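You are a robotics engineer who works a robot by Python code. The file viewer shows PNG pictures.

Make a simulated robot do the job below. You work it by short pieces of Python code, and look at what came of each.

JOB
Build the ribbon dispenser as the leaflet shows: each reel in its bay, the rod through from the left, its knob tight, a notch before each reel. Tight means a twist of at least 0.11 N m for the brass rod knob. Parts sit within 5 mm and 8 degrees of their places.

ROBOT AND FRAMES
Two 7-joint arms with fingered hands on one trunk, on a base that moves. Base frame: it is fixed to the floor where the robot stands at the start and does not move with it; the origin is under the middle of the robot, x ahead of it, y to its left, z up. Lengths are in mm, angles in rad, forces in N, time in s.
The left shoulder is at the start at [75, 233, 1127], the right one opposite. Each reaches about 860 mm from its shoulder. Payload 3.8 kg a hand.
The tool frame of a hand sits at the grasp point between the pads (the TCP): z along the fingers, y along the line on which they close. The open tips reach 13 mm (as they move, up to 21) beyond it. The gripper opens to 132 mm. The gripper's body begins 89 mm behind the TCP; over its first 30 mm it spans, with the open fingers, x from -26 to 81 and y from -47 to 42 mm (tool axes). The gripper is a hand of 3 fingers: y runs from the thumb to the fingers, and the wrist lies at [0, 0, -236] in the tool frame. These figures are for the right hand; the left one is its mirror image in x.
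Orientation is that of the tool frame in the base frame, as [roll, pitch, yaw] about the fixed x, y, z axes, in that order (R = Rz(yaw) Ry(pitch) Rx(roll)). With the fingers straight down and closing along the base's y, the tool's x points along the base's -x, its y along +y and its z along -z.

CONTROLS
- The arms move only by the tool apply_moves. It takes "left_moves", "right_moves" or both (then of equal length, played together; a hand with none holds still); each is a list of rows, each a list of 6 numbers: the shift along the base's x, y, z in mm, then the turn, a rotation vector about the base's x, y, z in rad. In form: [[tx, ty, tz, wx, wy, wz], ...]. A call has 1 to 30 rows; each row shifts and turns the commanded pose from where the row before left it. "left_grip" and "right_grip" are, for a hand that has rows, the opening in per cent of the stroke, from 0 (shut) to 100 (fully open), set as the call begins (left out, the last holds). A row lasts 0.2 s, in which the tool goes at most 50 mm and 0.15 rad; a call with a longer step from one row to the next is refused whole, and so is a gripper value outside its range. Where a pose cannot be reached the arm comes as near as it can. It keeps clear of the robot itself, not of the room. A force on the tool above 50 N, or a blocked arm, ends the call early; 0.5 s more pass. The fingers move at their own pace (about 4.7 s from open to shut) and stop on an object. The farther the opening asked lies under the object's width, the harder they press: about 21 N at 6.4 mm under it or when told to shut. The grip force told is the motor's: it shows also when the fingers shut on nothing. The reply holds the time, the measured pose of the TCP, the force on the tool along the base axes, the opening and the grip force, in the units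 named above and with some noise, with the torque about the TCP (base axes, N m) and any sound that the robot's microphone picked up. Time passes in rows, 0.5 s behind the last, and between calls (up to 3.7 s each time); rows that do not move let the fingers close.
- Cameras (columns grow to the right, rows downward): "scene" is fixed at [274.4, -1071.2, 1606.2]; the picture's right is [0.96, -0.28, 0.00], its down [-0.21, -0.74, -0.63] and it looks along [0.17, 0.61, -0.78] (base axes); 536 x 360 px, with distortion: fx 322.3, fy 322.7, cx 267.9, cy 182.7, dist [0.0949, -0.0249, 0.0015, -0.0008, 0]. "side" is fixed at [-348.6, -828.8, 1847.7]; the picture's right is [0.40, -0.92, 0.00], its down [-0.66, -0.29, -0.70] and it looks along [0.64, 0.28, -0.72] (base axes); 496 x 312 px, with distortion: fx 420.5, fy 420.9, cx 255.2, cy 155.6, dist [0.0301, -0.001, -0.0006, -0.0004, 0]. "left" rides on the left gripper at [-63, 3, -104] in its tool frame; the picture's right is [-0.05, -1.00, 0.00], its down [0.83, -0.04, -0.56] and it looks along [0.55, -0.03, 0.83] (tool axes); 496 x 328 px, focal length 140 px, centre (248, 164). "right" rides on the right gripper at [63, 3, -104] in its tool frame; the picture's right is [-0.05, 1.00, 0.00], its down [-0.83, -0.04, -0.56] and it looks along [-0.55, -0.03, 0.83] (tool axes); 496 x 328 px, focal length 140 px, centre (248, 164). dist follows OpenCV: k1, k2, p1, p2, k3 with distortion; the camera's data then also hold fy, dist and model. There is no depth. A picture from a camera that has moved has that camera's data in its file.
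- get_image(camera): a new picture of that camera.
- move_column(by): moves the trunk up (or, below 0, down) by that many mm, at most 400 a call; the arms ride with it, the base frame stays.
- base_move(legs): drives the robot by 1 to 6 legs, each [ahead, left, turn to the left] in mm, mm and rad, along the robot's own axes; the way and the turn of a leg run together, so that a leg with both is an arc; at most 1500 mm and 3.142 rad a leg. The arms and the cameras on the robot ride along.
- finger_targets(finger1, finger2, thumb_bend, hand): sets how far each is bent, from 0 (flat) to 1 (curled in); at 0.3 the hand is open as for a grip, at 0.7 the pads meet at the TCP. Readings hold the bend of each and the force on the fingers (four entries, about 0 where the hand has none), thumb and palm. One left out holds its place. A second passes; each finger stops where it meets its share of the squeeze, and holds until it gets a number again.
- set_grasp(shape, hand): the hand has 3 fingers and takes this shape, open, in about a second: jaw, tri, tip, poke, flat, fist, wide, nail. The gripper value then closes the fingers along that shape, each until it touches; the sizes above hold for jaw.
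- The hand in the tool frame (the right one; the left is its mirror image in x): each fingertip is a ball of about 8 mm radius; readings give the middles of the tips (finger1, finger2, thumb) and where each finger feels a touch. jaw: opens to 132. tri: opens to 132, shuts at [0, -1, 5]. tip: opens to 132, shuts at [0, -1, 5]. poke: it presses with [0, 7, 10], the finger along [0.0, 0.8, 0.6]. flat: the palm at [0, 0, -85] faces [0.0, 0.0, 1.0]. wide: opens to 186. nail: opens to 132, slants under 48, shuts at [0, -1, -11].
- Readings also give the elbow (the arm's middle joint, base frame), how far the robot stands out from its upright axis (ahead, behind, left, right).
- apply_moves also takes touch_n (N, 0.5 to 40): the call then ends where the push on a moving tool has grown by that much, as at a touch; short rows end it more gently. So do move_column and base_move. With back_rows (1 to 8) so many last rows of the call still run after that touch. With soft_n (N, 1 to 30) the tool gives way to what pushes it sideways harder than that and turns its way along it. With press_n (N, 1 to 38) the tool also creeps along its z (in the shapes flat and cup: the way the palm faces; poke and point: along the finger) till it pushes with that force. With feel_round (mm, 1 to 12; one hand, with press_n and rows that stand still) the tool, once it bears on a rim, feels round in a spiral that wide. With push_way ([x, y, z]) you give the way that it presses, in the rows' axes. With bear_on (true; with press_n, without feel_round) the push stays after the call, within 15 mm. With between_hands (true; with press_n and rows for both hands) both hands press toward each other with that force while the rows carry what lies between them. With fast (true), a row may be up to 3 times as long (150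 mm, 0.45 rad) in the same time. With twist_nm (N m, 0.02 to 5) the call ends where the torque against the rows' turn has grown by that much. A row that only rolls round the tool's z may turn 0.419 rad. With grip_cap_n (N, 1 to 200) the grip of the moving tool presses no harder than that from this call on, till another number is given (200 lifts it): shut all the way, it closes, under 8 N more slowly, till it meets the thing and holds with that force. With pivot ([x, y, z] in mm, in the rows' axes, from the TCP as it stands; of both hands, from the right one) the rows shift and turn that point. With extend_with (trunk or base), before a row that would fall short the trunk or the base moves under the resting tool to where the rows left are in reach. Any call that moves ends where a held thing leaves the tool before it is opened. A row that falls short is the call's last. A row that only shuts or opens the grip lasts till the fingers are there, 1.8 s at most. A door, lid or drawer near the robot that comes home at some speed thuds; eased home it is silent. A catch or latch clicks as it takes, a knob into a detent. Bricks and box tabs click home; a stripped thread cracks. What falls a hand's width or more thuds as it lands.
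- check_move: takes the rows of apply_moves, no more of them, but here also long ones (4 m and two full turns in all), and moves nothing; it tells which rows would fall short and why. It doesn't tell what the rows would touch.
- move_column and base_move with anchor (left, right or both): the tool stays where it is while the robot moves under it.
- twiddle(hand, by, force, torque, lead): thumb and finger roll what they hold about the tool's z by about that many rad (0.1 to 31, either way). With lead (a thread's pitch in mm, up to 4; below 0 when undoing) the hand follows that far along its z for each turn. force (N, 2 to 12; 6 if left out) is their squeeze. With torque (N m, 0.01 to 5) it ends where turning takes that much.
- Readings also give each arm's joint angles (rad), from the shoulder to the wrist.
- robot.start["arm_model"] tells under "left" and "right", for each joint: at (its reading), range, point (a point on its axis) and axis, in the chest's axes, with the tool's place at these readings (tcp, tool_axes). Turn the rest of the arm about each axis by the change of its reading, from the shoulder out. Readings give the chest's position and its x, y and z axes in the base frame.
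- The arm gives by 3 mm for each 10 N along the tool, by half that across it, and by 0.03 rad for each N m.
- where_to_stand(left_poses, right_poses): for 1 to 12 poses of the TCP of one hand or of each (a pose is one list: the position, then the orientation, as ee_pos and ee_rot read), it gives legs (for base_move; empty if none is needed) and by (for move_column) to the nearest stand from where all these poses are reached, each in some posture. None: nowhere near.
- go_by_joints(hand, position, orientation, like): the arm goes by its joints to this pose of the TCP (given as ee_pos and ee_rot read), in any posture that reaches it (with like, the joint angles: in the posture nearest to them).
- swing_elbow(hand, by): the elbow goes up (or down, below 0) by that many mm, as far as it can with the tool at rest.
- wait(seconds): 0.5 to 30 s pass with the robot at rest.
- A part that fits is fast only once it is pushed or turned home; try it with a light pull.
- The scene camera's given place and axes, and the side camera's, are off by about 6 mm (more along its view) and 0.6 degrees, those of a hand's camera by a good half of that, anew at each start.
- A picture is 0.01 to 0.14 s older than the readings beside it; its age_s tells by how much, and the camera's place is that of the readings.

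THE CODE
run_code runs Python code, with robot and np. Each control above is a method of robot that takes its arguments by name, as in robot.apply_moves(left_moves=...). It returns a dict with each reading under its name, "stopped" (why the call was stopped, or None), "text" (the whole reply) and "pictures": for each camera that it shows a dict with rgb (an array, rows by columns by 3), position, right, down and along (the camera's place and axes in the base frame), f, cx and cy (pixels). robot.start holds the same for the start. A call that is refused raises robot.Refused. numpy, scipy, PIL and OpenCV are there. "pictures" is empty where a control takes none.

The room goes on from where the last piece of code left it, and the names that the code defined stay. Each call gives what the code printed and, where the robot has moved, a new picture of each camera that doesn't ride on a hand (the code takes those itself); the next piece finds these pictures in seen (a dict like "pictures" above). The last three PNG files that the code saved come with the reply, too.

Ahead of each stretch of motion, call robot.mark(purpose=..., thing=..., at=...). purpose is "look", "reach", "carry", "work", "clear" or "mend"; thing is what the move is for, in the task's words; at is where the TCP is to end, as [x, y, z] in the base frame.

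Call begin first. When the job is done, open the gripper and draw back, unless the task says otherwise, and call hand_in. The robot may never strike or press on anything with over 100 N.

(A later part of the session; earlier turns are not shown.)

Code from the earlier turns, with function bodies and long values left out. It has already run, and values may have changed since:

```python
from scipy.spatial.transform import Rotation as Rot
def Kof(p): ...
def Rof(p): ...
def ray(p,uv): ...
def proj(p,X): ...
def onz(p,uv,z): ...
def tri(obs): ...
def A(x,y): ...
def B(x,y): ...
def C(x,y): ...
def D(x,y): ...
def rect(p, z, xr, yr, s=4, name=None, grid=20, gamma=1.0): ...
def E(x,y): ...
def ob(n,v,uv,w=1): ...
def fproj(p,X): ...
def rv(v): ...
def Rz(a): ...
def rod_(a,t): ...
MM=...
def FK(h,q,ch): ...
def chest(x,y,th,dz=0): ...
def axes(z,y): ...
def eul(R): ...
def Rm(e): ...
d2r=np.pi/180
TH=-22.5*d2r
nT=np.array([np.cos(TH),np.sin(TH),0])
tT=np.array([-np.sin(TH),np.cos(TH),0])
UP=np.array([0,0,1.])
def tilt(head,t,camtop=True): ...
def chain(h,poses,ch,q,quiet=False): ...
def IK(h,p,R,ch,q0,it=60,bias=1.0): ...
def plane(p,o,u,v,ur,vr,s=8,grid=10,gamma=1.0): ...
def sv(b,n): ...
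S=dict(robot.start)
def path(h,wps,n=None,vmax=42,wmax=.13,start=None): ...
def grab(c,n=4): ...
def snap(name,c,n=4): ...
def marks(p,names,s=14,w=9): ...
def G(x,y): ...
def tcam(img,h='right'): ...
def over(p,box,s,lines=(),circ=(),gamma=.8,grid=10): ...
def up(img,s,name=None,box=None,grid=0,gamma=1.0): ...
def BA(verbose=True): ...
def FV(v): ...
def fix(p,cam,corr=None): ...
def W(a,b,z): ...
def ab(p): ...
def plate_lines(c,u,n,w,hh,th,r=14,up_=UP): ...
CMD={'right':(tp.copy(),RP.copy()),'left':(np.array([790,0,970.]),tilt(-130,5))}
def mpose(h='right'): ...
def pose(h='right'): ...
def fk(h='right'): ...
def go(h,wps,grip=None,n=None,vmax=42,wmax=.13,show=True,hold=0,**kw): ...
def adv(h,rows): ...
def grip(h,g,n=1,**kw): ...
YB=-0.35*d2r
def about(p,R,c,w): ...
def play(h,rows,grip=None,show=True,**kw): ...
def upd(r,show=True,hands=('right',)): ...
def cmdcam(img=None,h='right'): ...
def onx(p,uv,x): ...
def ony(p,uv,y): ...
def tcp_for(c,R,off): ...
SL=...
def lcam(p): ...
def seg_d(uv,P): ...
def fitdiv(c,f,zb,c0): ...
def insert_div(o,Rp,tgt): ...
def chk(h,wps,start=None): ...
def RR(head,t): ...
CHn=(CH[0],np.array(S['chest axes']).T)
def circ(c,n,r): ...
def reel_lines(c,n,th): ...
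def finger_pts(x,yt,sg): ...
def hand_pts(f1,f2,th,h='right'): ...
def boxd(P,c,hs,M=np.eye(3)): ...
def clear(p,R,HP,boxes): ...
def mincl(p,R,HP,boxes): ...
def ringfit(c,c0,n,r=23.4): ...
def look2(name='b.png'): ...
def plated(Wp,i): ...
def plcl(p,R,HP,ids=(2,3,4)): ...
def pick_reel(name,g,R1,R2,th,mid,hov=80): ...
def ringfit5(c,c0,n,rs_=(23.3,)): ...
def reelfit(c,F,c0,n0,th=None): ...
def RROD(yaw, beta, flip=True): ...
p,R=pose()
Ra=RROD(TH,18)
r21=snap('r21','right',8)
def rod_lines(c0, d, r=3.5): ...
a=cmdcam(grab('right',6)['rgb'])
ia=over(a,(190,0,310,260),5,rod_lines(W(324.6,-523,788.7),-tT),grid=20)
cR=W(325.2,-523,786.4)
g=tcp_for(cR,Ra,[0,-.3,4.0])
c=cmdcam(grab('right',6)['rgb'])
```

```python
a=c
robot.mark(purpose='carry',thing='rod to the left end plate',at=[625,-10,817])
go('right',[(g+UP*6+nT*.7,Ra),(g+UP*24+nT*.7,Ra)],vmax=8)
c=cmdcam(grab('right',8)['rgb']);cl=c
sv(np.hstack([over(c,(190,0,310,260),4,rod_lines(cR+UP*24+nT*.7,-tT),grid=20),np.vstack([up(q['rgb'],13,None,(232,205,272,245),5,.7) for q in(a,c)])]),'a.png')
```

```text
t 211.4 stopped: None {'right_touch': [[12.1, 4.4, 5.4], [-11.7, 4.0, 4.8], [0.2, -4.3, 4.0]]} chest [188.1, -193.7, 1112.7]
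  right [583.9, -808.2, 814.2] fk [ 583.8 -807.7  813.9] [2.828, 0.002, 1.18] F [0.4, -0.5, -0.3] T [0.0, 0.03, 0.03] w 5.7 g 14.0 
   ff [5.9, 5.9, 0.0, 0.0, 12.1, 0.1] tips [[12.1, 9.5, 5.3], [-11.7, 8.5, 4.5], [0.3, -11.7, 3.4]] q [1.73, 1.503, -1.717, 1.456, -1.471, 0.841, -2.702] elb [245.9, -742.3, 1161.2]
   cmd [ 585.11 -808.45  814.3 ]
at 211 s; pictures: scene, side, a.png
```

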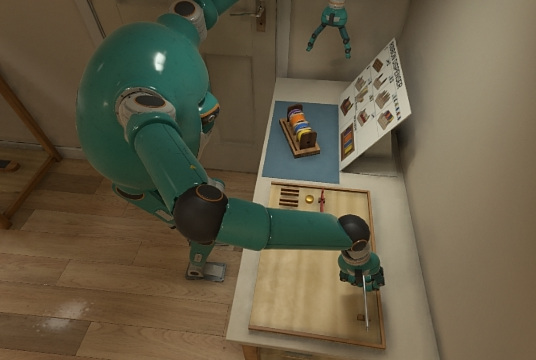

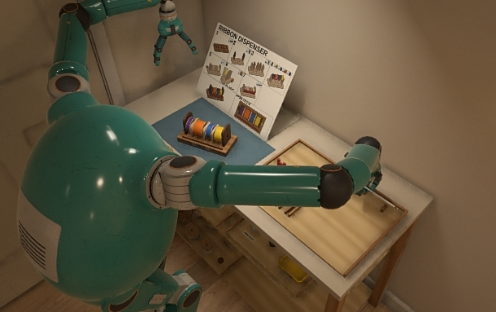

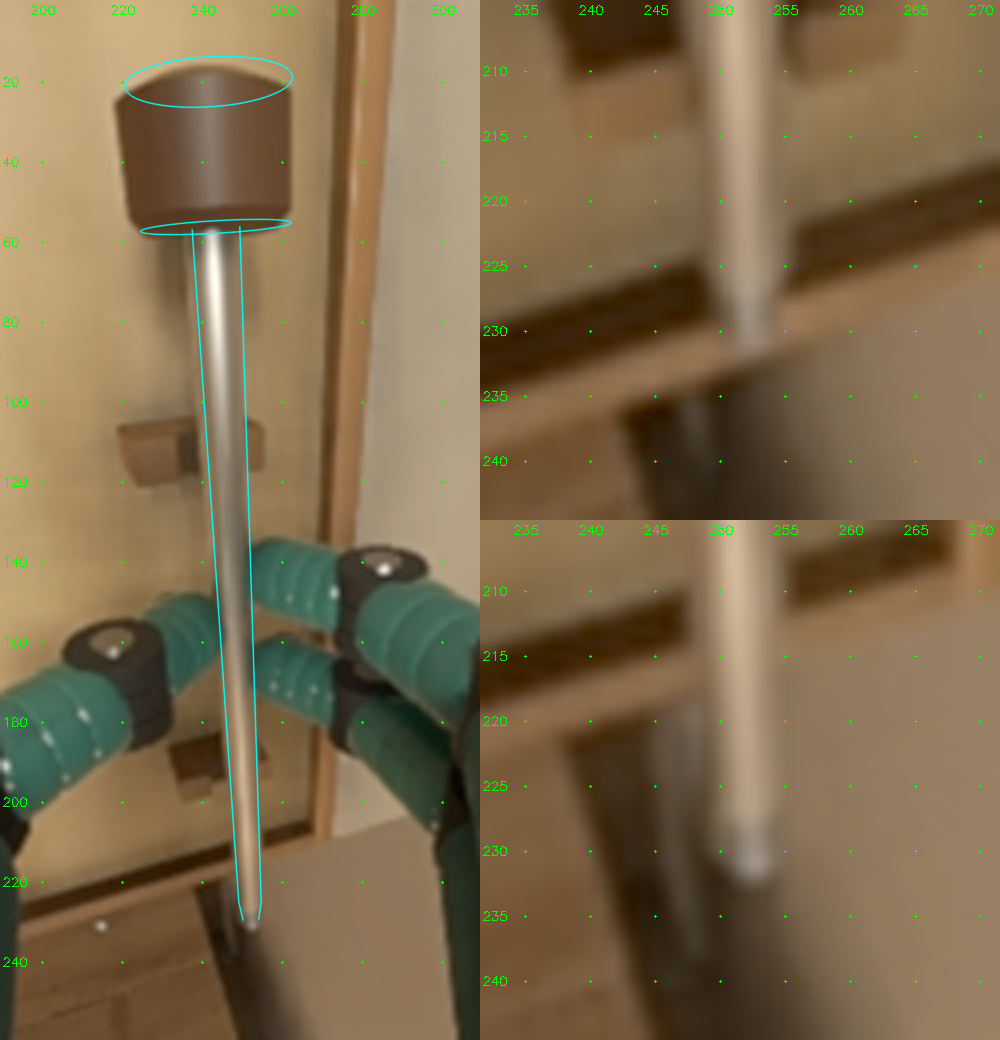

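```python
Rb=RROD(YB,24);h=tcp_for([625.4,-3,813],Rb,[0,-.6,4.3])
wp=[(g+UP*80,Ra),([605,-400,905],RROD(TH/2,22)),(h+[0,-25,88],Rb),(h+UP*60,Rb),(h,Rb)]
assert chk('right',wp+[(h-[0,98,0],Rb)])
go('right',wp,vmax=32)
r22=snap('r22','right',10);c=cmdcam(r22['rgb']);l=lcam(grab('left',8));s5=snap('s5','side',8);c5=snap('c5','scene',6)
HL=np.array([624.7,-125.8,813.]);dR=np.array([-.006,-1,0])
L=[circ(HL,dR,5)]+plate_lines(SL[0]-UP*14,np.array([1.,0,0]),np.array([0,1.,0]),57.4,86,8)[1:]
sv(np.hstack([over(c,(215,195,290,275),10,L,gamma=.55,grid=5),up(c['rgb'],20,None,(235,212,270,252),5,.5)]),'a.png')
L2=[[np.array([625.4,-3,813])-68*dR,np.array([625.4,-3,813])+111*dR]]+L[:1]
sv(np.hstack([over(l,(150,110,250,200),7,L2),over(s5,(130,80,220,170),7,L2)]),'b.png')
```

```text
every row is in reach
t 217.9 stopped: None {'right_touch': [[11.4, 3.2, 4.7], [-11.6, 3.7, 5.3], [-0.6, -4.2, 4.0]]} chest [188.2, -193.5, 1112.7]
  right [625.5, -2.2, 829.5] fk [624.7  -2.7 828.7] [2.723, 0.002, 1.57] F [-0.6, 0.5, -0.5] T [0.01, 0.01, -0.01] w 5.7 g 14.2 
   ff [6.0, 6.2, 0.1, 0.0, 12.3, 0.1] tips [[12.1, 9.5, 5.3], [-11.7, 8.5, 4.5], [0.3, -11.7, 3.4]] q [2.171, -0.246, -1.573, 1.031, -1.817, 1.248, -1.613] elb [449.3, -276.7, 1119.0]
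t 218.5 stopped: None {'right_touch': [[10.5, 3.2, 5.2], [-12.2, 3.6, 5.4], [-0.1, -4.5, 3.5]]} chest [188.2, -193.5, 1112.6]
  right [625.0, -1.5, 815.9] fk [623.6  -1.9 816.7] [2.723, 0.002, 1.57] F [0.5, -0.5, -1.6] T [-0.01, 0.01, 0.01] w 5.7 g 13.3 
   ff [5.9, 6.1, 0.0, 0.0, 12.3, 0.0] tips [[12.1, 9.5, 5.3], [-11.7, 8.5, 4.5], [0.3, -11.7, 3.4]] q [2.152, -0.26, -1.592, 1.018, -1.827, 1.232, -1.607] elb [449.8, -280.9, 1114.2]
   cmd [624.2   -2.99 817.17]
at 218 s; pictures: scene, side, a.png, b.png
```

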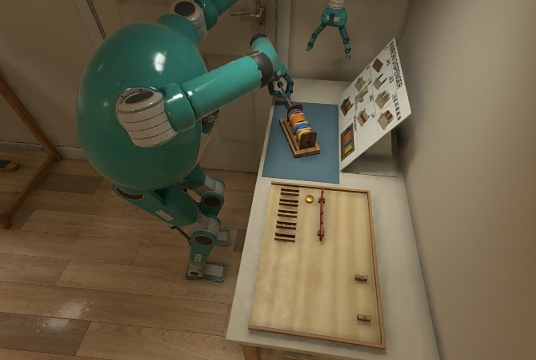

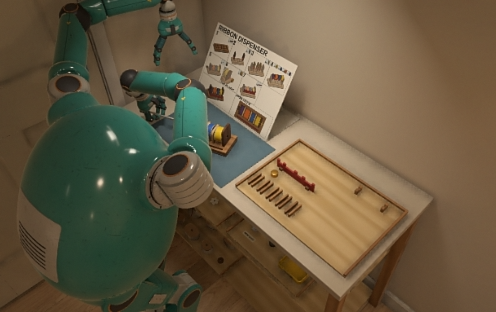

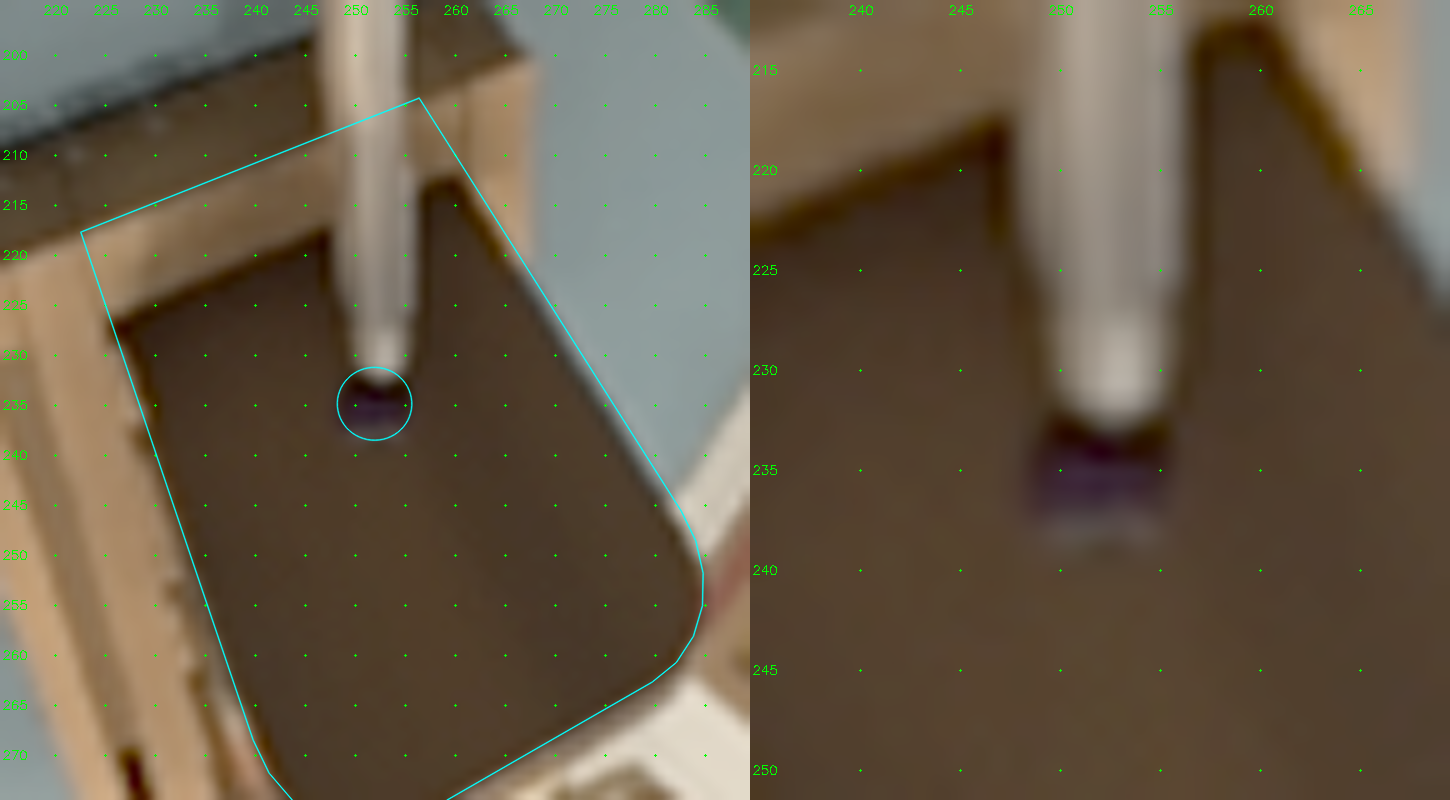

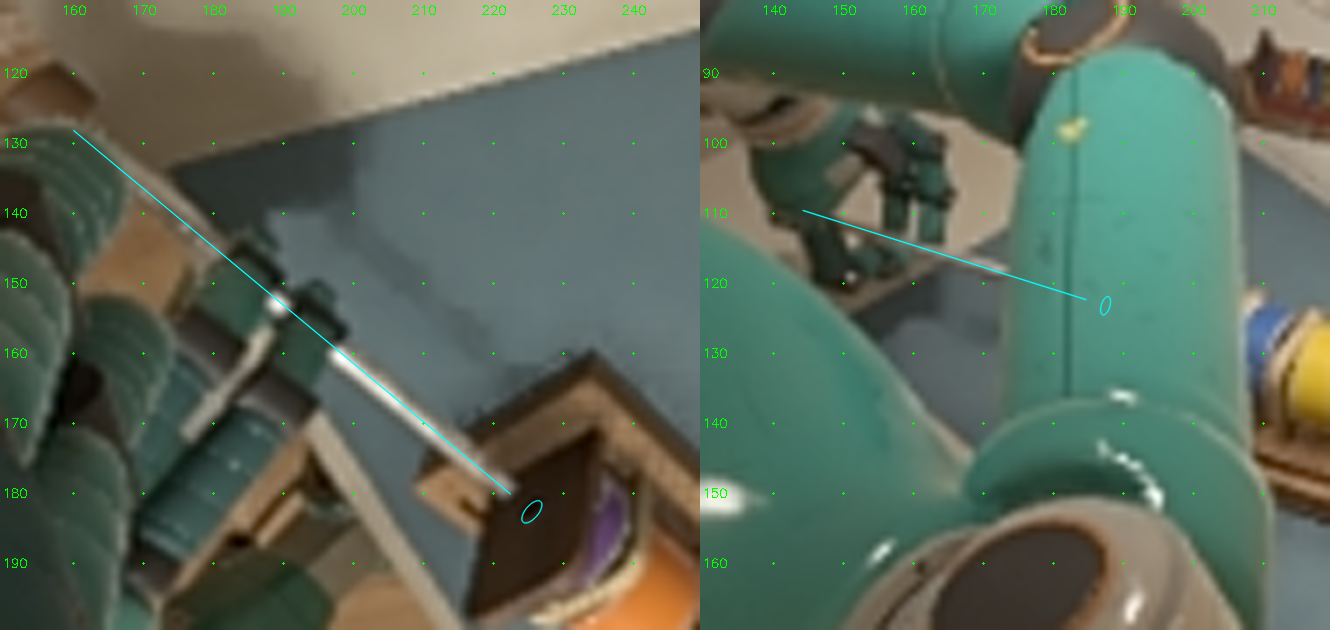

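```python
a=grab('left',4);b=grab('right',4);c=grab('scene',2);d=grab('side',2)
sv(np.vstack([up(a['rgb'],2),up(b['rgb'],2)]),'a.png')
sv(up(c['rgb'],2),'b.png');sv(up(d['rgb'],2),'c.png')
```

```text
at 218 s; pictures: a.png, b.png, c.png
```

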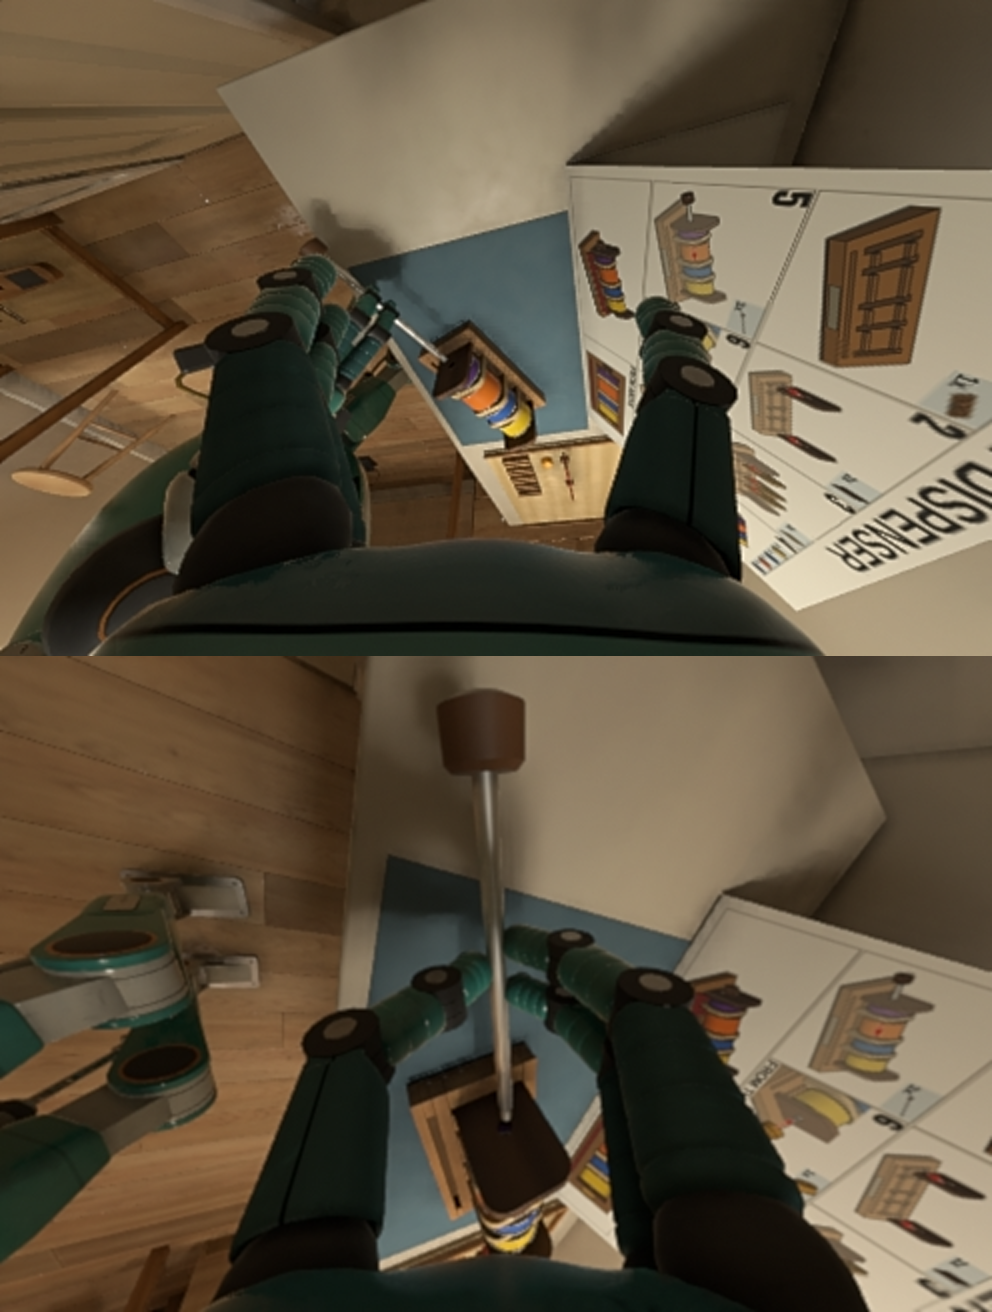

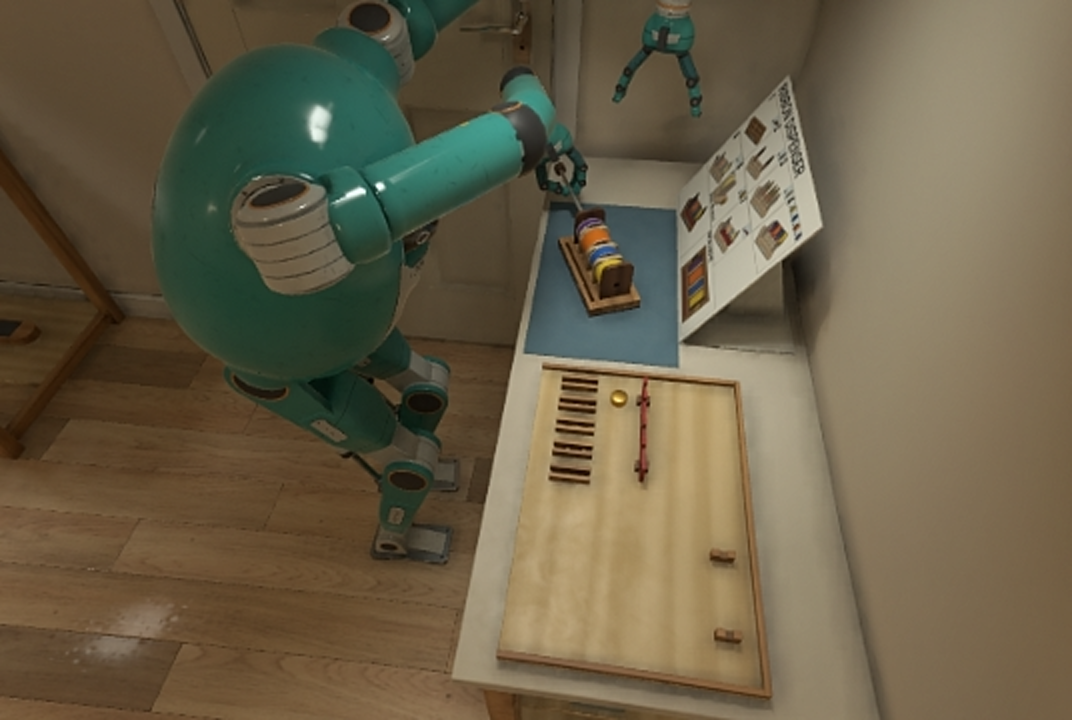

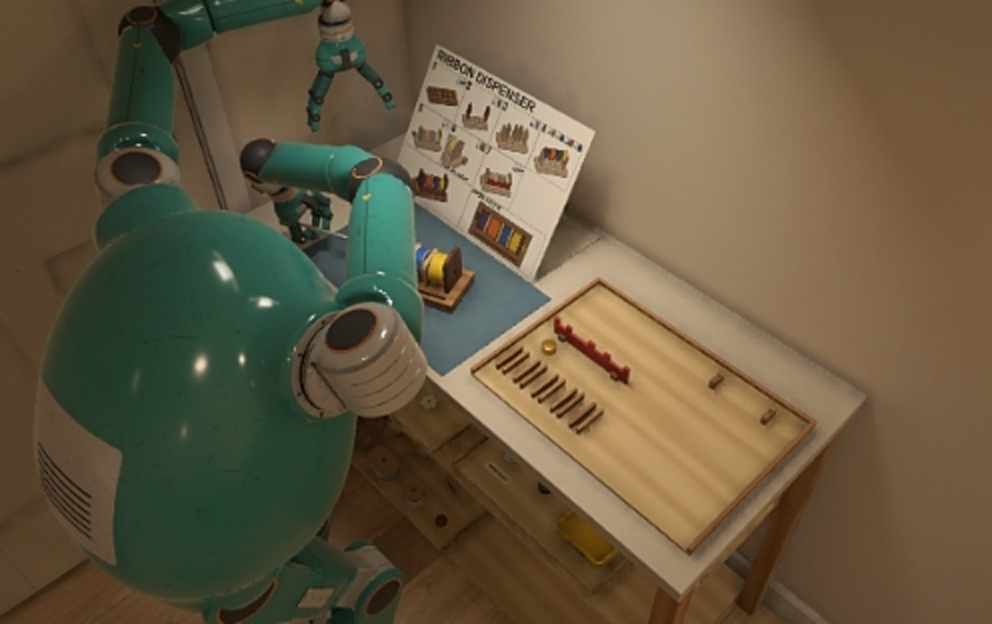

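```python
robot.mark(purpose='carry',thing='rod',at=[623,-100,817])
p,R=pose('right')
dR=np.array(dR,float)
p1=p+np.array([-.7,0,-.3])+dR*6
p2=p1+dR*24
r=go('right',[(p1,R),(p2,R)],vmax=3,touch_n=3)
b=grab('right',4);a=grab('left',4)
sv(np.hstack([up(b['rgb'],5,None,(190,130,320,310)),up(a['rgb'],10,None,(190,140,280,230))]),'a.png')
```

```text
t 221.4 stopped: None {'right_touch': [[11.1, 4.3, 5.3], [-12.2, 4.3, 4.8], [-0.2, -4.1, 4.9]]} chest [188.2, -193.6, 1112.6]
  right [623.3, -31.6, 817.6] fk [622.4 -32.7 818.1] [2.723, 0.0, 1.57] F [0.6, 1.3, -1.1] T [0.04, 0.03, -0.02] w 5.7 g 14.2 
   ff [6.0, 5.9, 0.1, 0.1, 12.3, 0.1] tips [[12.1, 9.5, 5.3], [-11.7, 8.5, 4.5], [0.3, -11.7, 3.4]] q [2.147, -0.145, -1.611, 1.192, -1.848, 1.229, -1.541] elb [465.7, -310.8, 1124.0]
   cmd [623.32 -32.99 816.87]
at 221 s; pictures: scene, side, a.png
```

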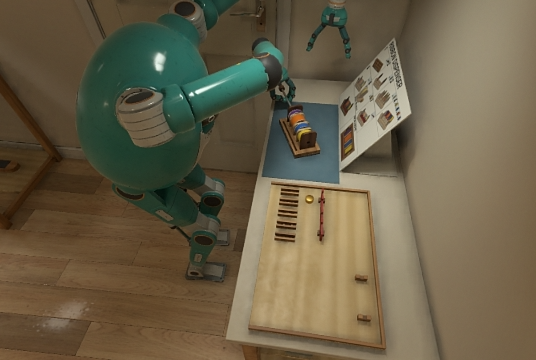

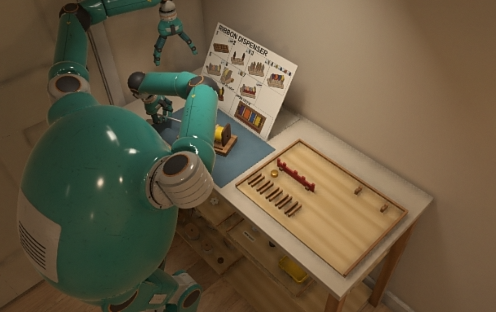

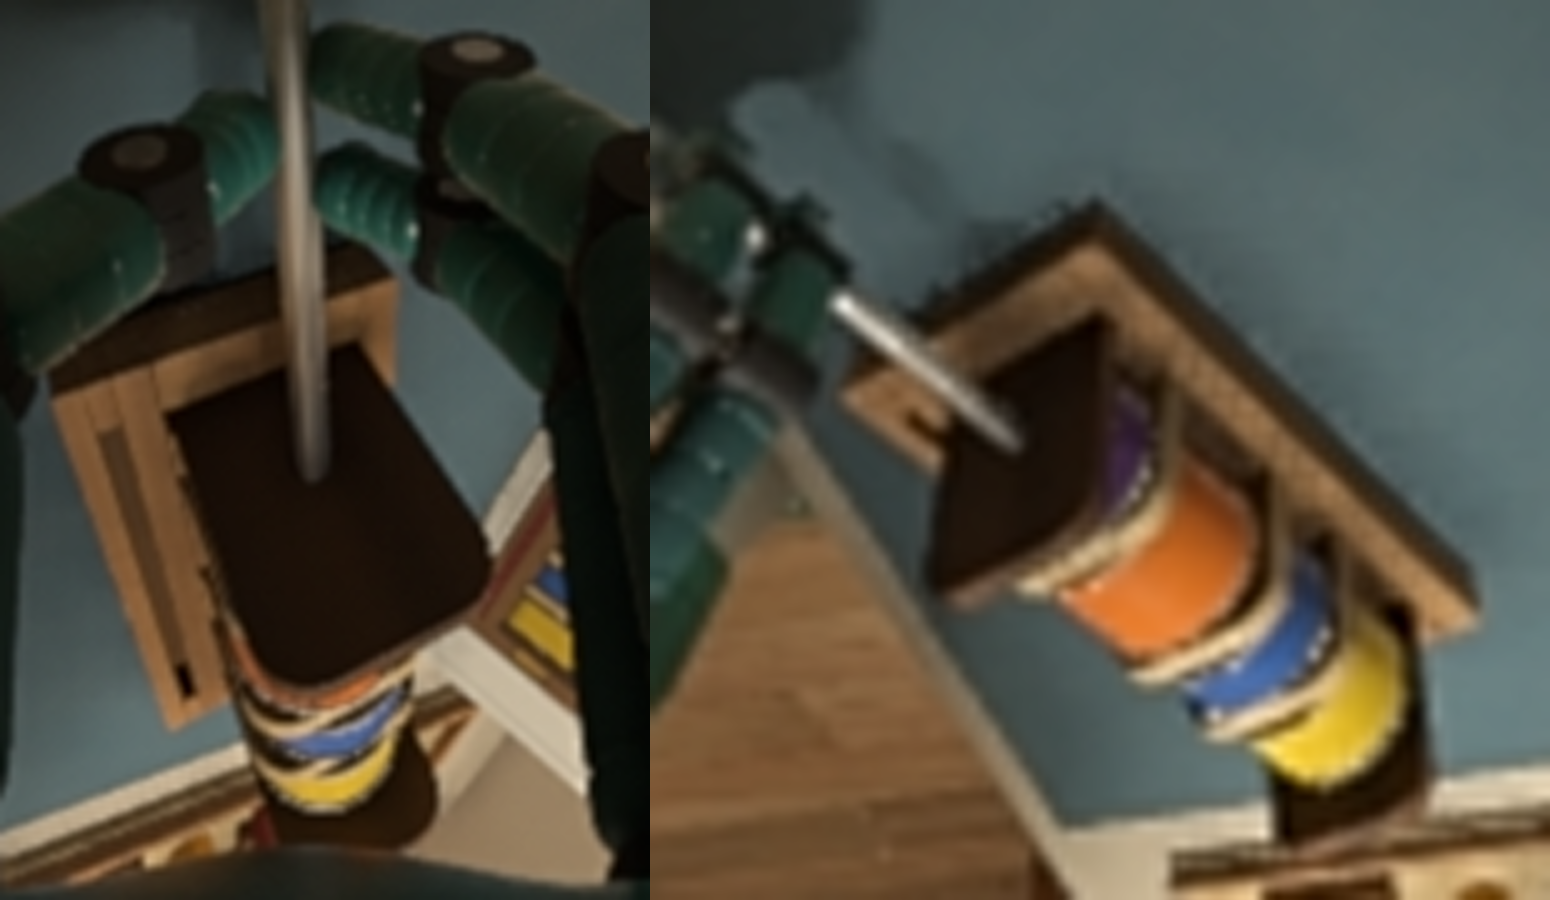

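```python
p,R=pose('right')
p2=p+dR*62+np.array([.4,0,0])
r=go('right',[(p2,R)],vmax=3.5,touch_n=3.5)
b=grab('right',4);a=grab('left',4)
sv(np.hstack([up(b['rgb'],3,None,(130,0,380,300)),up(a['rgb'],10,None,(190,140,280,230))]),'a.png')
```

```text
t 225.7 stopped: None {'right_touch': [[12.6, 4.5, 4.5], [-12.1, 4.2, 5.0], [0.0, -3.8, 3.2]]} chest [188.2, -193.6, 1112.6]
  right [623.6, -94.0, 818.3] fk [624.1 -94.6 817.8] [2.723, 0.002, 1.57] F [-0.1, -0.1, -0.4] T [-0.03, -0.02, -0.01] w 5.7 g 14.3 
   ff [6.1, 5.8, 0.1, 0.0, 12.4, 0.0] tips [[12.1, 9.5, 5.3], [-11.7, 8.5, 4.5], [0.3, -11.7, 3.4]] q [2.129, 0.051, -1.648, 1.443, -1.89, 1.211, -1.47] elb [480.8, -369.4, 1139.6]
   cmd [623.35 -94.99 816.87]
at 226 s; pictures: scene, side, a.png
```

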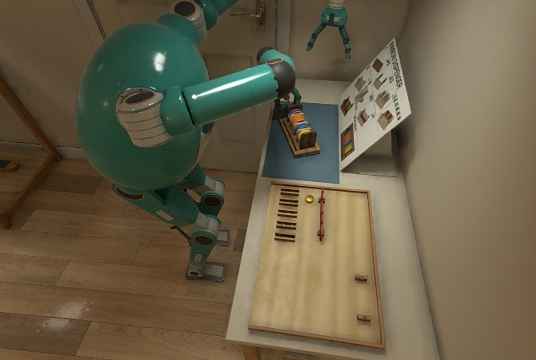

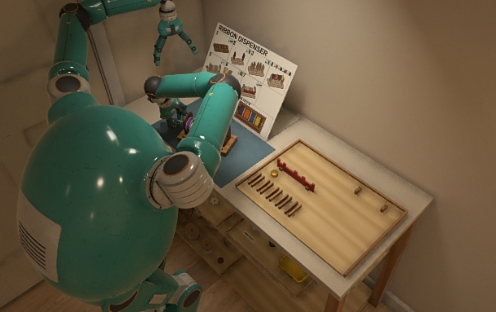

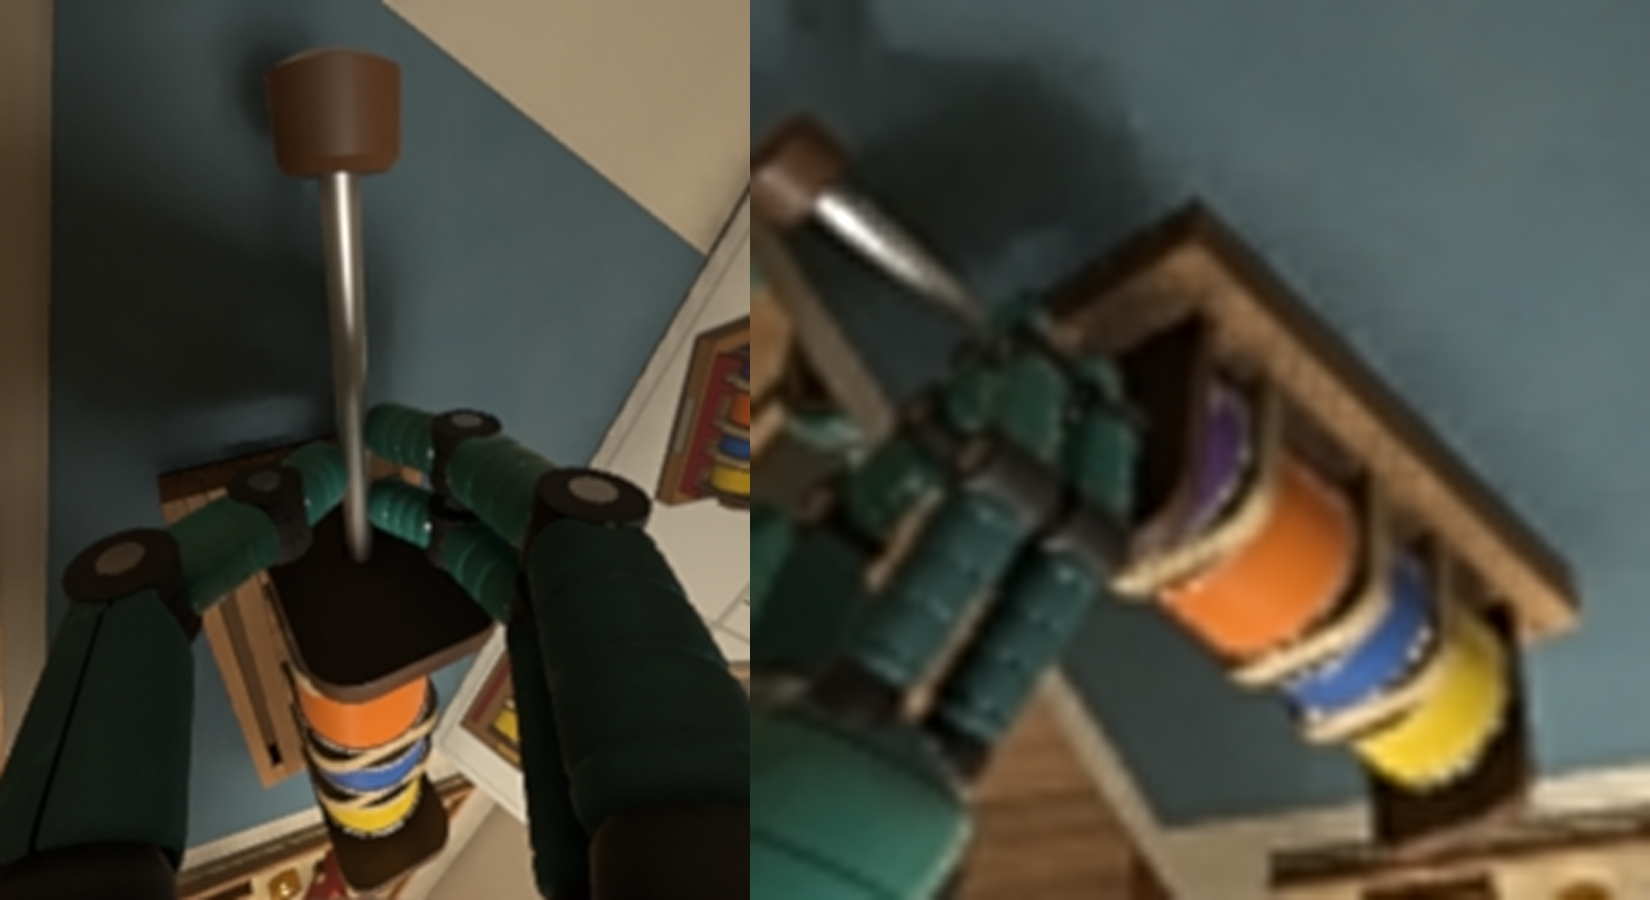

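```python
print(CHn, S['chest position'])
qL=np.array(S['left_joint angles'])
AX=np.array([624.7,-125.8,813.])
def axp(y): return AX+dR*(y-AX[1])/dR[1]
def RL(e,roll,yaw=0):
    # left hand pointing along -y, elevated by e; roll 0 = camera on top
    R=Rz(yaw)@tilt(-90,90-e,False)
    return R@rv([0,0,roll*d2r])
for e in(10,20,35):
  for roll in(0,45,90,135,180,-135,-90,-45):
    R=RL(e,roll)
    res=[]
    for q7 in(-2.5,0,2.5):
        q0=qL.copy();q0[6]=q7
        q,er,err,ps=IK('left',axp(-15),R,CHn,q0,120)
        q2,er2,err2,ps2=IK('left',axp(-110),R,CHn,q,60)
        res.append((er+err*300+er2+err2*300,q,q2,ps[3]))
    b=min(res,key=lambda x:x[0])
    print(e,roll,'err %.0f'%b[0],b[1].round(2),b[2].round(2),b[3].round(0),ab(b[3])[:2])
```

```text
(array([ 187.5, -193.5, 1112. ]), array([[ 0.88,  0.29,  0.36],
       [-0.27,  0.96, -0.11],
       [-0.38,  0.  ,  0.92]])) [188.2, -193.6, 1112.6]
10 0 err 0 [ 0.27  0.49  0.54  1.65 -1.25  1.67 -2.96] [ 0.29  0.45  0.32  1.79 -1.33  1.43 -2.88] [330. 184. 822.] [-290.6  296.6]
10 45 err 0 [ 1.11  1.62 -1.7   1.68  0.47  1.1   1.27] [ 1.13  1.51 -1.59  1.82  0.52  0.82  1.25] [ 485.  287. 1109.] [-186.8  450.3]
10 90 err 0 [ 1.17  1.62 -1.78  1.68  0.49  1.11  0.46] [ 1.15  1.51 -1.61  1.82  0.52  0.82  0.46] [ 489.  284. 1112.] [-181.9  449.1]
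10 135 err 0 [ 1.11  1.62 -1.7   1.68  0.47  1.1  -0.3 ] [ 1.13  1.51 -1.59  1.82  0.52  0.82 -0.32] [ 485.  287. 1109.] [-186.7  450.3]
10 180 err 0 [ 1.11  1.62 -1.69  1.68  0.47  1.1  -1.09] [ 1.13  1.51 -1.59  1.82  0.52  0.82 -1.1 ] [ 485.  287. 1109.] [-187.   450.4]
10 -135 err 0 [ 1.09  1.62 -1.68  1.68  0.46  1.1  -1.87] [ 1.1   1.51 -1.55  1.82  0.5   0.81 -1.87] [ 484.  287. 1108.] [-188.2  450.6]
10 -90 err 0 [ 0.9   1.62 -1.43  1.68  0.39  1.07 -2.59] [ 0.75  1.47 -1.09  1.82  0.24  0.75 -2.44] [ 471.  296. 1098.] [-202.8  453.6]
10 -45 err 0 [ 1.32  1.6  -1.96  1.67  0.55  1.13  2.77] [ 1.4   1.49 -1.95  1.82  0.68  0.89  2.69] [ 499.  276. 1118.] [-169.9  445.7]
20 0 err 0 [ 0.25  0.57  0.5   1.77 -1.34  1.62 -2.86] [ 0.29  0.57  0.26  1.9  -1.42  1.36 -2.74] [332. 207. 835.] [-297.2  318. ]
20 45 err 0 [ 1.12  1.71 -1.62  1.79  0.32  0.89  1.41] [ 1.14  1.59 -1.5   1.93  0.32  0.6   1.47] [ 471.  295. 1135.] [-202.6  452.5]
20 90 err 0 [ 1.12  1.71 -1.62  1.79  0.32  0.89  0.63] [ 1.13  1.59 -1.5   1.93  0.32  0.6   0.69] [ 471.  295. 1134.] [-202.7  452.5]
20 135 err 0 [ 1.12  1.71 -1.62  1.79  0.32  0.89 -0.16] [ 1.13  1.59 -1.49  1.93  0.32  0.6  -0.1 ] [ 471.  295. 1134.] [-202.8  452.5]
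20 180 err 0 [ 1.13  1.71 -1.63  1.79  0.32  0.89 -0.94] [ 1.13  1.59 -1.5   1.93  0.32  0.6  -0.88] [ 471.  295. 1135.] [-202.5  452.4]
20 -135 err 0 [ 1.12  1.71 -1.62  1.79  0.32  0.89 -1.73] [ 1.12  1.59 -1.48  1.93  0.31  0.6  -1.66] [ 471.  295. 1134.] [-202.7  452.5]
20 -90 err 0 [ 0.99  1.71 -1.47  1.79  0.29  0.88 -2.48] [ 0.89  1.57 -1.2   1.93  0.15  0.58 -2.3 ] [ 466.  299. 1129.] [-209.2  454. ]
20 -45 err 0 [ 1.4   1.7  -1.95  1.79  0.4   0.92  2.91] [ 1.55  1.56 -2.02  1.92  0.59  0.67  2.8 ] [ 483.  285. 1145.] [-187.7  448.3]
35 0 err 0 [ 0.24  0.71  0.43  1.92 -1.48  1.57 -2.68] [ 0.33  0.73  0.16  2.03 -1.59  1.35 -2.49] [346. 236. 861.] [-296.2  350.7]
35 45 err 0 [ 1.15  1.81 -1.5   1.95 -0.05  0.63  1.81] [ 1.24  1.65 -1.47  2.06 -0.28  0.38  2.14] [ 455.  300. 1162.] [-219.3  451.5]
35 90 err 0 [ 1.14  1.81 -1.49  1.95 -0.05  0.63  1.03] [ 1.14  1.65 -1.35  2.06 -0.36  0.39  1.43] [ 455.  300. 1162.] [-219.6  451.6]
35 135 err 0 [ 1.13  1.81 -1.49  1.95 -0.05  0.63  0.24] [ 1.14  1.65 -1.34  2.06 -0.37  0.39  0.65] [ 455.  300. 1162.] [-219.6  451.6]
35 180 err 0 [ 1.13  1.81 -1.49  1.95 -0.05  0.63 -0.55] [ 1.14  1.65 -1.34  2.06 -0.37  0.39 -0.14] [ 455.  300. 1162.] [-219.6  451.6]
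35 -135 err 0 [ 1.13  1.81 -1.49  1.95 -0.05  0.63 -1.33] [ 1.14  1.65 -1.34  2.06 -0.37  0.39 -0.92] [ 455.  300. 1162.] [-219.6  451.6]
35 -90 err 0 [ 1.11  1.81 -1.45  1.95 -0.05  0.63 -2.11] [ 1.1   1.64 -1.3   2.06 -0.39  0.4  -1.69] [ 454.  301. 1161.] [-220.3  451.8]
35 -45 err 0 [ 0.83  1.8  -1.15  1.94 -0.11  0.64 -2.83] [ 0.81  1.6  -0.94  2.05 -0.64  0.45 -2.25] [ 449.  305. 1154.] [-227.4  453.8]
at 226 s; pictures: none, as the robot has not moved
```

```python
def selfmotion(h,p,R,q0,ch=None,step=.06,n=70):
    ch=ch or CHn;m=MM[h];out=[]
    for sg in(1,-1):
        q=np.array(q0,float);prev=None;L=[]
        for k in range(n):
            for it in range(4):
                t,Rr,ps,axs=FK(h,q,ch)
                e=np.r_[(p-t)/300,Rot.from_matrix(R@Rr.T).as_rotvec()]
                J=np.vstack([np.cross(axs,t-ps).T/300,axs.T])
                q=q+np.linalg.pinv(J)@e
            if (q<m['rg'][:,0]).any() or (q>m['rg'][:,1]).any(): break
            L.append((q.copy(),ps.copy()))
            nv=np.linalg.svd(J)[2][-1]
            if prev is None: nv*=sg*np.sign(nv[2])
            elif nv@prev<0: nv=-nv
            prev=nv;q=q+nv*step
        out=(L[::-1]+out) if sg==-1 else L
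    return out
for y in(-10,-110):
    R=RL(12,45);q0=qL.copy();q0[6]=1
    q=IK('left',axp(y),R,CHn,q0,120)[0]
    print('y',y)
    for q,ps in selfmotion('left',axp(y),R,q)[::5]: print(q.round(2),ps[3].round(0),ab(ps[3])[:2],ab(ps[5]))
print(ab(np.array(S['left_elbow'])),FK('left',qL,CHn)[2][3])
```

```text
y -10
[ 1.73  1.51 -2.53  1.67  0.74  1.22  1.05] [ 531.  244. 1145.] [-127.4  428.6] [-31.8 443.7 862.2]
[ 1.59  1.57 -2.32  1.68  0.64  1.16  1.12] [ 515.  261. 1137.] [-148.9  437.8] [-31.8 443.7 862.2]
[ 1.43  1.61 -2.09  1.68  0.56  1.12  1.19] [ 501.  273. 1129.] [-166.2  444.1] [-31.8 443.7 862.2]
[ 1.25  1.64 -1.87  1.69  0.49  1.09  1.25] [ 490.  283. 1121.] [-180.7  448.5] [-31.8 443.7 862.2]
[ 1.11  1.64 -1.69  1.69  0.44  1.07  1.29] [ 481.  289. 1115.] [-191.1  451.2] [-31.8 443.7 862.2]
[ 0.93  1.64 -1.46  1.69  0.38  1.05  1.35] [ 471.  296. 1107.] [-203.5  453.9] [-31.8 443.7 862.2]
[ 0.76  1.63 -1.24  1.69  0.32  1.03  1.41] [ 460.  303. 1097.] [-215.9  455.9] [-31.8 443.7 862.2]
[ 0.59  1.61 -1.02  1.68  0.24  1.01  1.48] [ 448.  309. 1087.] [-229.   457.3] [-31.8 443.7 862.2]
[ 0.43  1.57 -0.8   1.68  0.14  1.    1.57] [ 435.  315. 1073.] [-243.5  457.7] [-31.8 443.7 862.2]
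[ 0.3   1.5  -0.6   1.67  0.02  1.    1.67] [ 420.  320. 1055.] [-259.7  456.6] [-31.8 443.7 862.2]
[ 0.19  1.42 -0.41  1.66 -0.13  1.    1.79] [ 403.  323. 1033.] [-276.8  452.9] [-31.8 443.7 862.2]
[ 0.13  1.32 -0.25  1.66 -0.3   1.03  1.93] [ 384.  323. 1007.] [-293.4  445.4] [-31.8 443.7 862.2]
[ 0.1   1.2  -0.1   1.66 -0.48  1.08  2.06] [367. 317. 977.] [-307.7  433.4] [-31.8 443.7 862.2]
[ 0.09  1.07  0.03  1.66 -0.66  1.15  2.2 ] [351. 305. 944.] [-317.9  416. ] [-31.8 443.7 862.2]
[ 0.11  0.93  0.16  1.66 -0.83  1.26  2.31] [338. 286. 911.] [-322.5  393.2] [-31.8 443.7 862.2]
[ 0.15  0.78  0.29  1.66 -0.99  1.38  2.41] [329. 259. 878.] [-319.9  365.3] [-31.8 443.7 862.2]
[ 0.2   0.64  0.42  1.66 -1.14  1.52  2.5 ] [327. 225. 848.] [-309.3  333.4] [-31.8 443.7 862.2]
[ 0.27  0.5   0.56  1.67 -1.27  1.68  2.56] [331. 187. 823.] [-290.8  299.4] [-31.8 443.7 862.2]
y -110
[ 1.84  1.33 -2.56  1.82  0.98  1.05  0.9 ] [ 569.  196. 1146.] [-74.  399.3] [  5.9 351.1 862.2]
[ 1.72  1.42 -2.36  1.83  0.86  0.96  0.98] [ 553.  220. 1135.] [-98.5 415.3] [  5.9 351.1 862.2]
[ 1.58  1.47 -2.16  1.84  0.76  0.9   1.06] [ 538.  239. 1123.] [-119.2  426.5] [  5.9 351.1 862.2]
[ 1.42  1.51 -1.95  1.84  0.66  0.84  1.14] [ 525.  253. 1111.] [-137.   434.5] [  5.9 351.1 862.2]
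[ 1.26  1.53 -1.73  1.84  0.56  0.8   1.22] [ 512.  264. 1099.] [-152.8  440.3] [  5.9 351.1 862.2]
[ 1.09  1.53 -1.52  1.85  0.46  0.77  1.31] [ 500.  274. 1087.] [-167.5  444.5] [  5.9 351.1 862.2]
[ 0.96  1.52 -1.35  1.84  0.38  0.74  1.38] [ 491.  280. 1077.] [-178.8  446.9] [  5.9 351.1 862.2]
[ 0.81  1.5  -1.15  1.84  0.26  0.72  1.49] [ 478.  288. 1063.] [-193.   448.8] [  5.9 351.1 862.2]
[ 0.66  1.47 -0.96  1.84  0.13  0.71  1.6 ] [ 465.  294. 1047.] [-207.5  449.3] [  5.9 351.1 862.2]
[ 0.54  1.42 -0.78  1.83 -0.02  0.7   1.73] [ 451.  298. 1029.] [-222.3  448.1] [  5.9 351.1 862.2]
[ 0.44  1.35 -0.61  1.82 -0.19  0.71  1.87] [ 436.  301. 1009.] [-237.3  444.5] [  5.9 351.1 862.2]
[ 0.36  1.27 -0.46  1.82 -0.37  0.74  2.02] [420. 300. 986.] [-252.1  437.9] [  5.9 351.1 862.2]
[ 0.3   1.17 -0.32  1.82 -0.55  0.79  2.16] [403. 296. 960.] [-266.1  427.2] [  5.9 351.1 862.2]
[ 0.25  1.06 -0.19  1.81 -0.73  0.87  2.3 ] [385. 286. 931.] [-278.6  411.4] [  5.9 351.1 862.2]
[ 0.23  0.93 -0.07  1.81 -0.91  0.97  2.42] [368. 269. 901.] [-288.2  389.2] [  5.9 351.1 862.2]
[ 0.23  0.78  0.06  1.81 -1.07  1.1   2.52] [352. 244. 869.] [-292.9  360.2] [  5.9 351.1 862.2]
[ 0.25  0.63  0.18  1.81 -1.22  1.25  2.59] [340. 211. 840.] [-291.1  324.9] [  5.9 351.1 862.2]
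[ 0.29  0.47  0.31  1.82 -1.35  1.42  2.64] [334. 171. 815.] [-282.   285.3] [  5.9 351.1 862.2]
[ 0.35  0.32  0.45  1.82 -1.48  1.59  2.67] [333. 126. 797.] [-265.5  243.7] [  5.9 351.1 862.2]
[ 0.42  0.18  0.59  1.82 -1.6   1.76  2.68] [338.  79. 787.] [-242.7  202.7] [  5.9 351.1 862.2]
[ -76.6  396.  1185.7] [ 563.32  194.2  1188.37]
at 226 s; pictures: none, as the robot has not moved
```

```python
p,R=pose('right')
pA=p+dR*6
lift=-R[:,2]
pB=pA+lift*27
# finger2 tip (gap 16 mm: y=+16) onto the axis, 8 mm behind the head's end
yend=pA[1]+.7+83
off=np.array([-12,15.5,5])
pD=tcp_for(axp(yend+9.5+8)+np.array([-.3,0,-1.5]),R,off)
pC=np.array([pB[0],pD[1]-6,pB[2]])
print(pA,pB,pC,pD)
ok=chk('right',[(pA,R),(pB,R),(pC,R),(pD,R),(pD+dR*105,R)])
if ok:
    r=go('right',[(pA,R)],vmax=2.2,touch_n=2.5)
    if not r['stopped']:
        robot.mark(purpose='reach',thing="rod's head",at=pD.round().tolist())
        rows=[[0]*6]*3+path('right',[(pA+lift*14,R),(pB+np.array([0,30,0]),R),(pC,R),(pD,R)],vmax=18)
        r=play('right',rows,grip=12)
b=grab('right',4);a=grab('left',4)
sv(np.hstack([up(b['rgb'],3,None,(130,0,380,300)),up(a['rgb'],7.5,None,(160,110,280,230))]),'a.png')
```

```text
[ 623.31 -100.99  816.87] [ 612.33 -100.93  841.54] [612.33   6.31 841.54] [609.04  12.31 809.76]
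every row is in reach
t 227.0 stopped: None {'right_touch': [[11.3, 3.4, 5.3], [-12.4, 3.7, 5.5], [0.0, -3.7, 4.0]]} chest [188.2, -193.6, 1112.6]
  right [622.9, -99.9, 817.2] fk [ 622.4 -100.3  817.2] [2.723, 0.002, 1.57] F [-0.8, 0.6, -0.9] T [-0.02, -0.01, 0.0] w 5.7 g 13.9 
   ff [5.9, 6.0, 0.0, 0.0, 12.3, 0.0] tips [[12.1, 9.5, 5.3], [-11.7, 8.5, 4.5], [0.3, -11.7, 3.4]] q [2.128, 0.068, -1.653, 1.47, -1.897, 1.21, -1.461] elb [483.8, -374.6, 1143.7]
   cmd [ 623.31 -100.99  816.87]
t 230.8 stopped: None {} chest [188.2, -193.6, 1112.6]
  right [610.0, 14.4, 811.9] fk [610.4  14.  811.5] [2.723, 0.002, 1.57] F [0.1, 0.5, 0.5] T [-0.01, 0.0, 0.0] w 17.4 g 0.0 
   ff [0.0, 0.0, 0.0, 0.0, 0.0, 0.1] tips [[11.5, 16.1, 5.0], [-11.7, 16.9, 4.9], [0.2, -17.2, 4.0]] q [2.162, -0.314, -1.599, 0.981, -1.819, 1.23, -1.587] elb [437.4, -263.0, 1114.1]
   cmd [609.04  12.31 809.76]
at 231 s; pictures: scene, side, a.png
```

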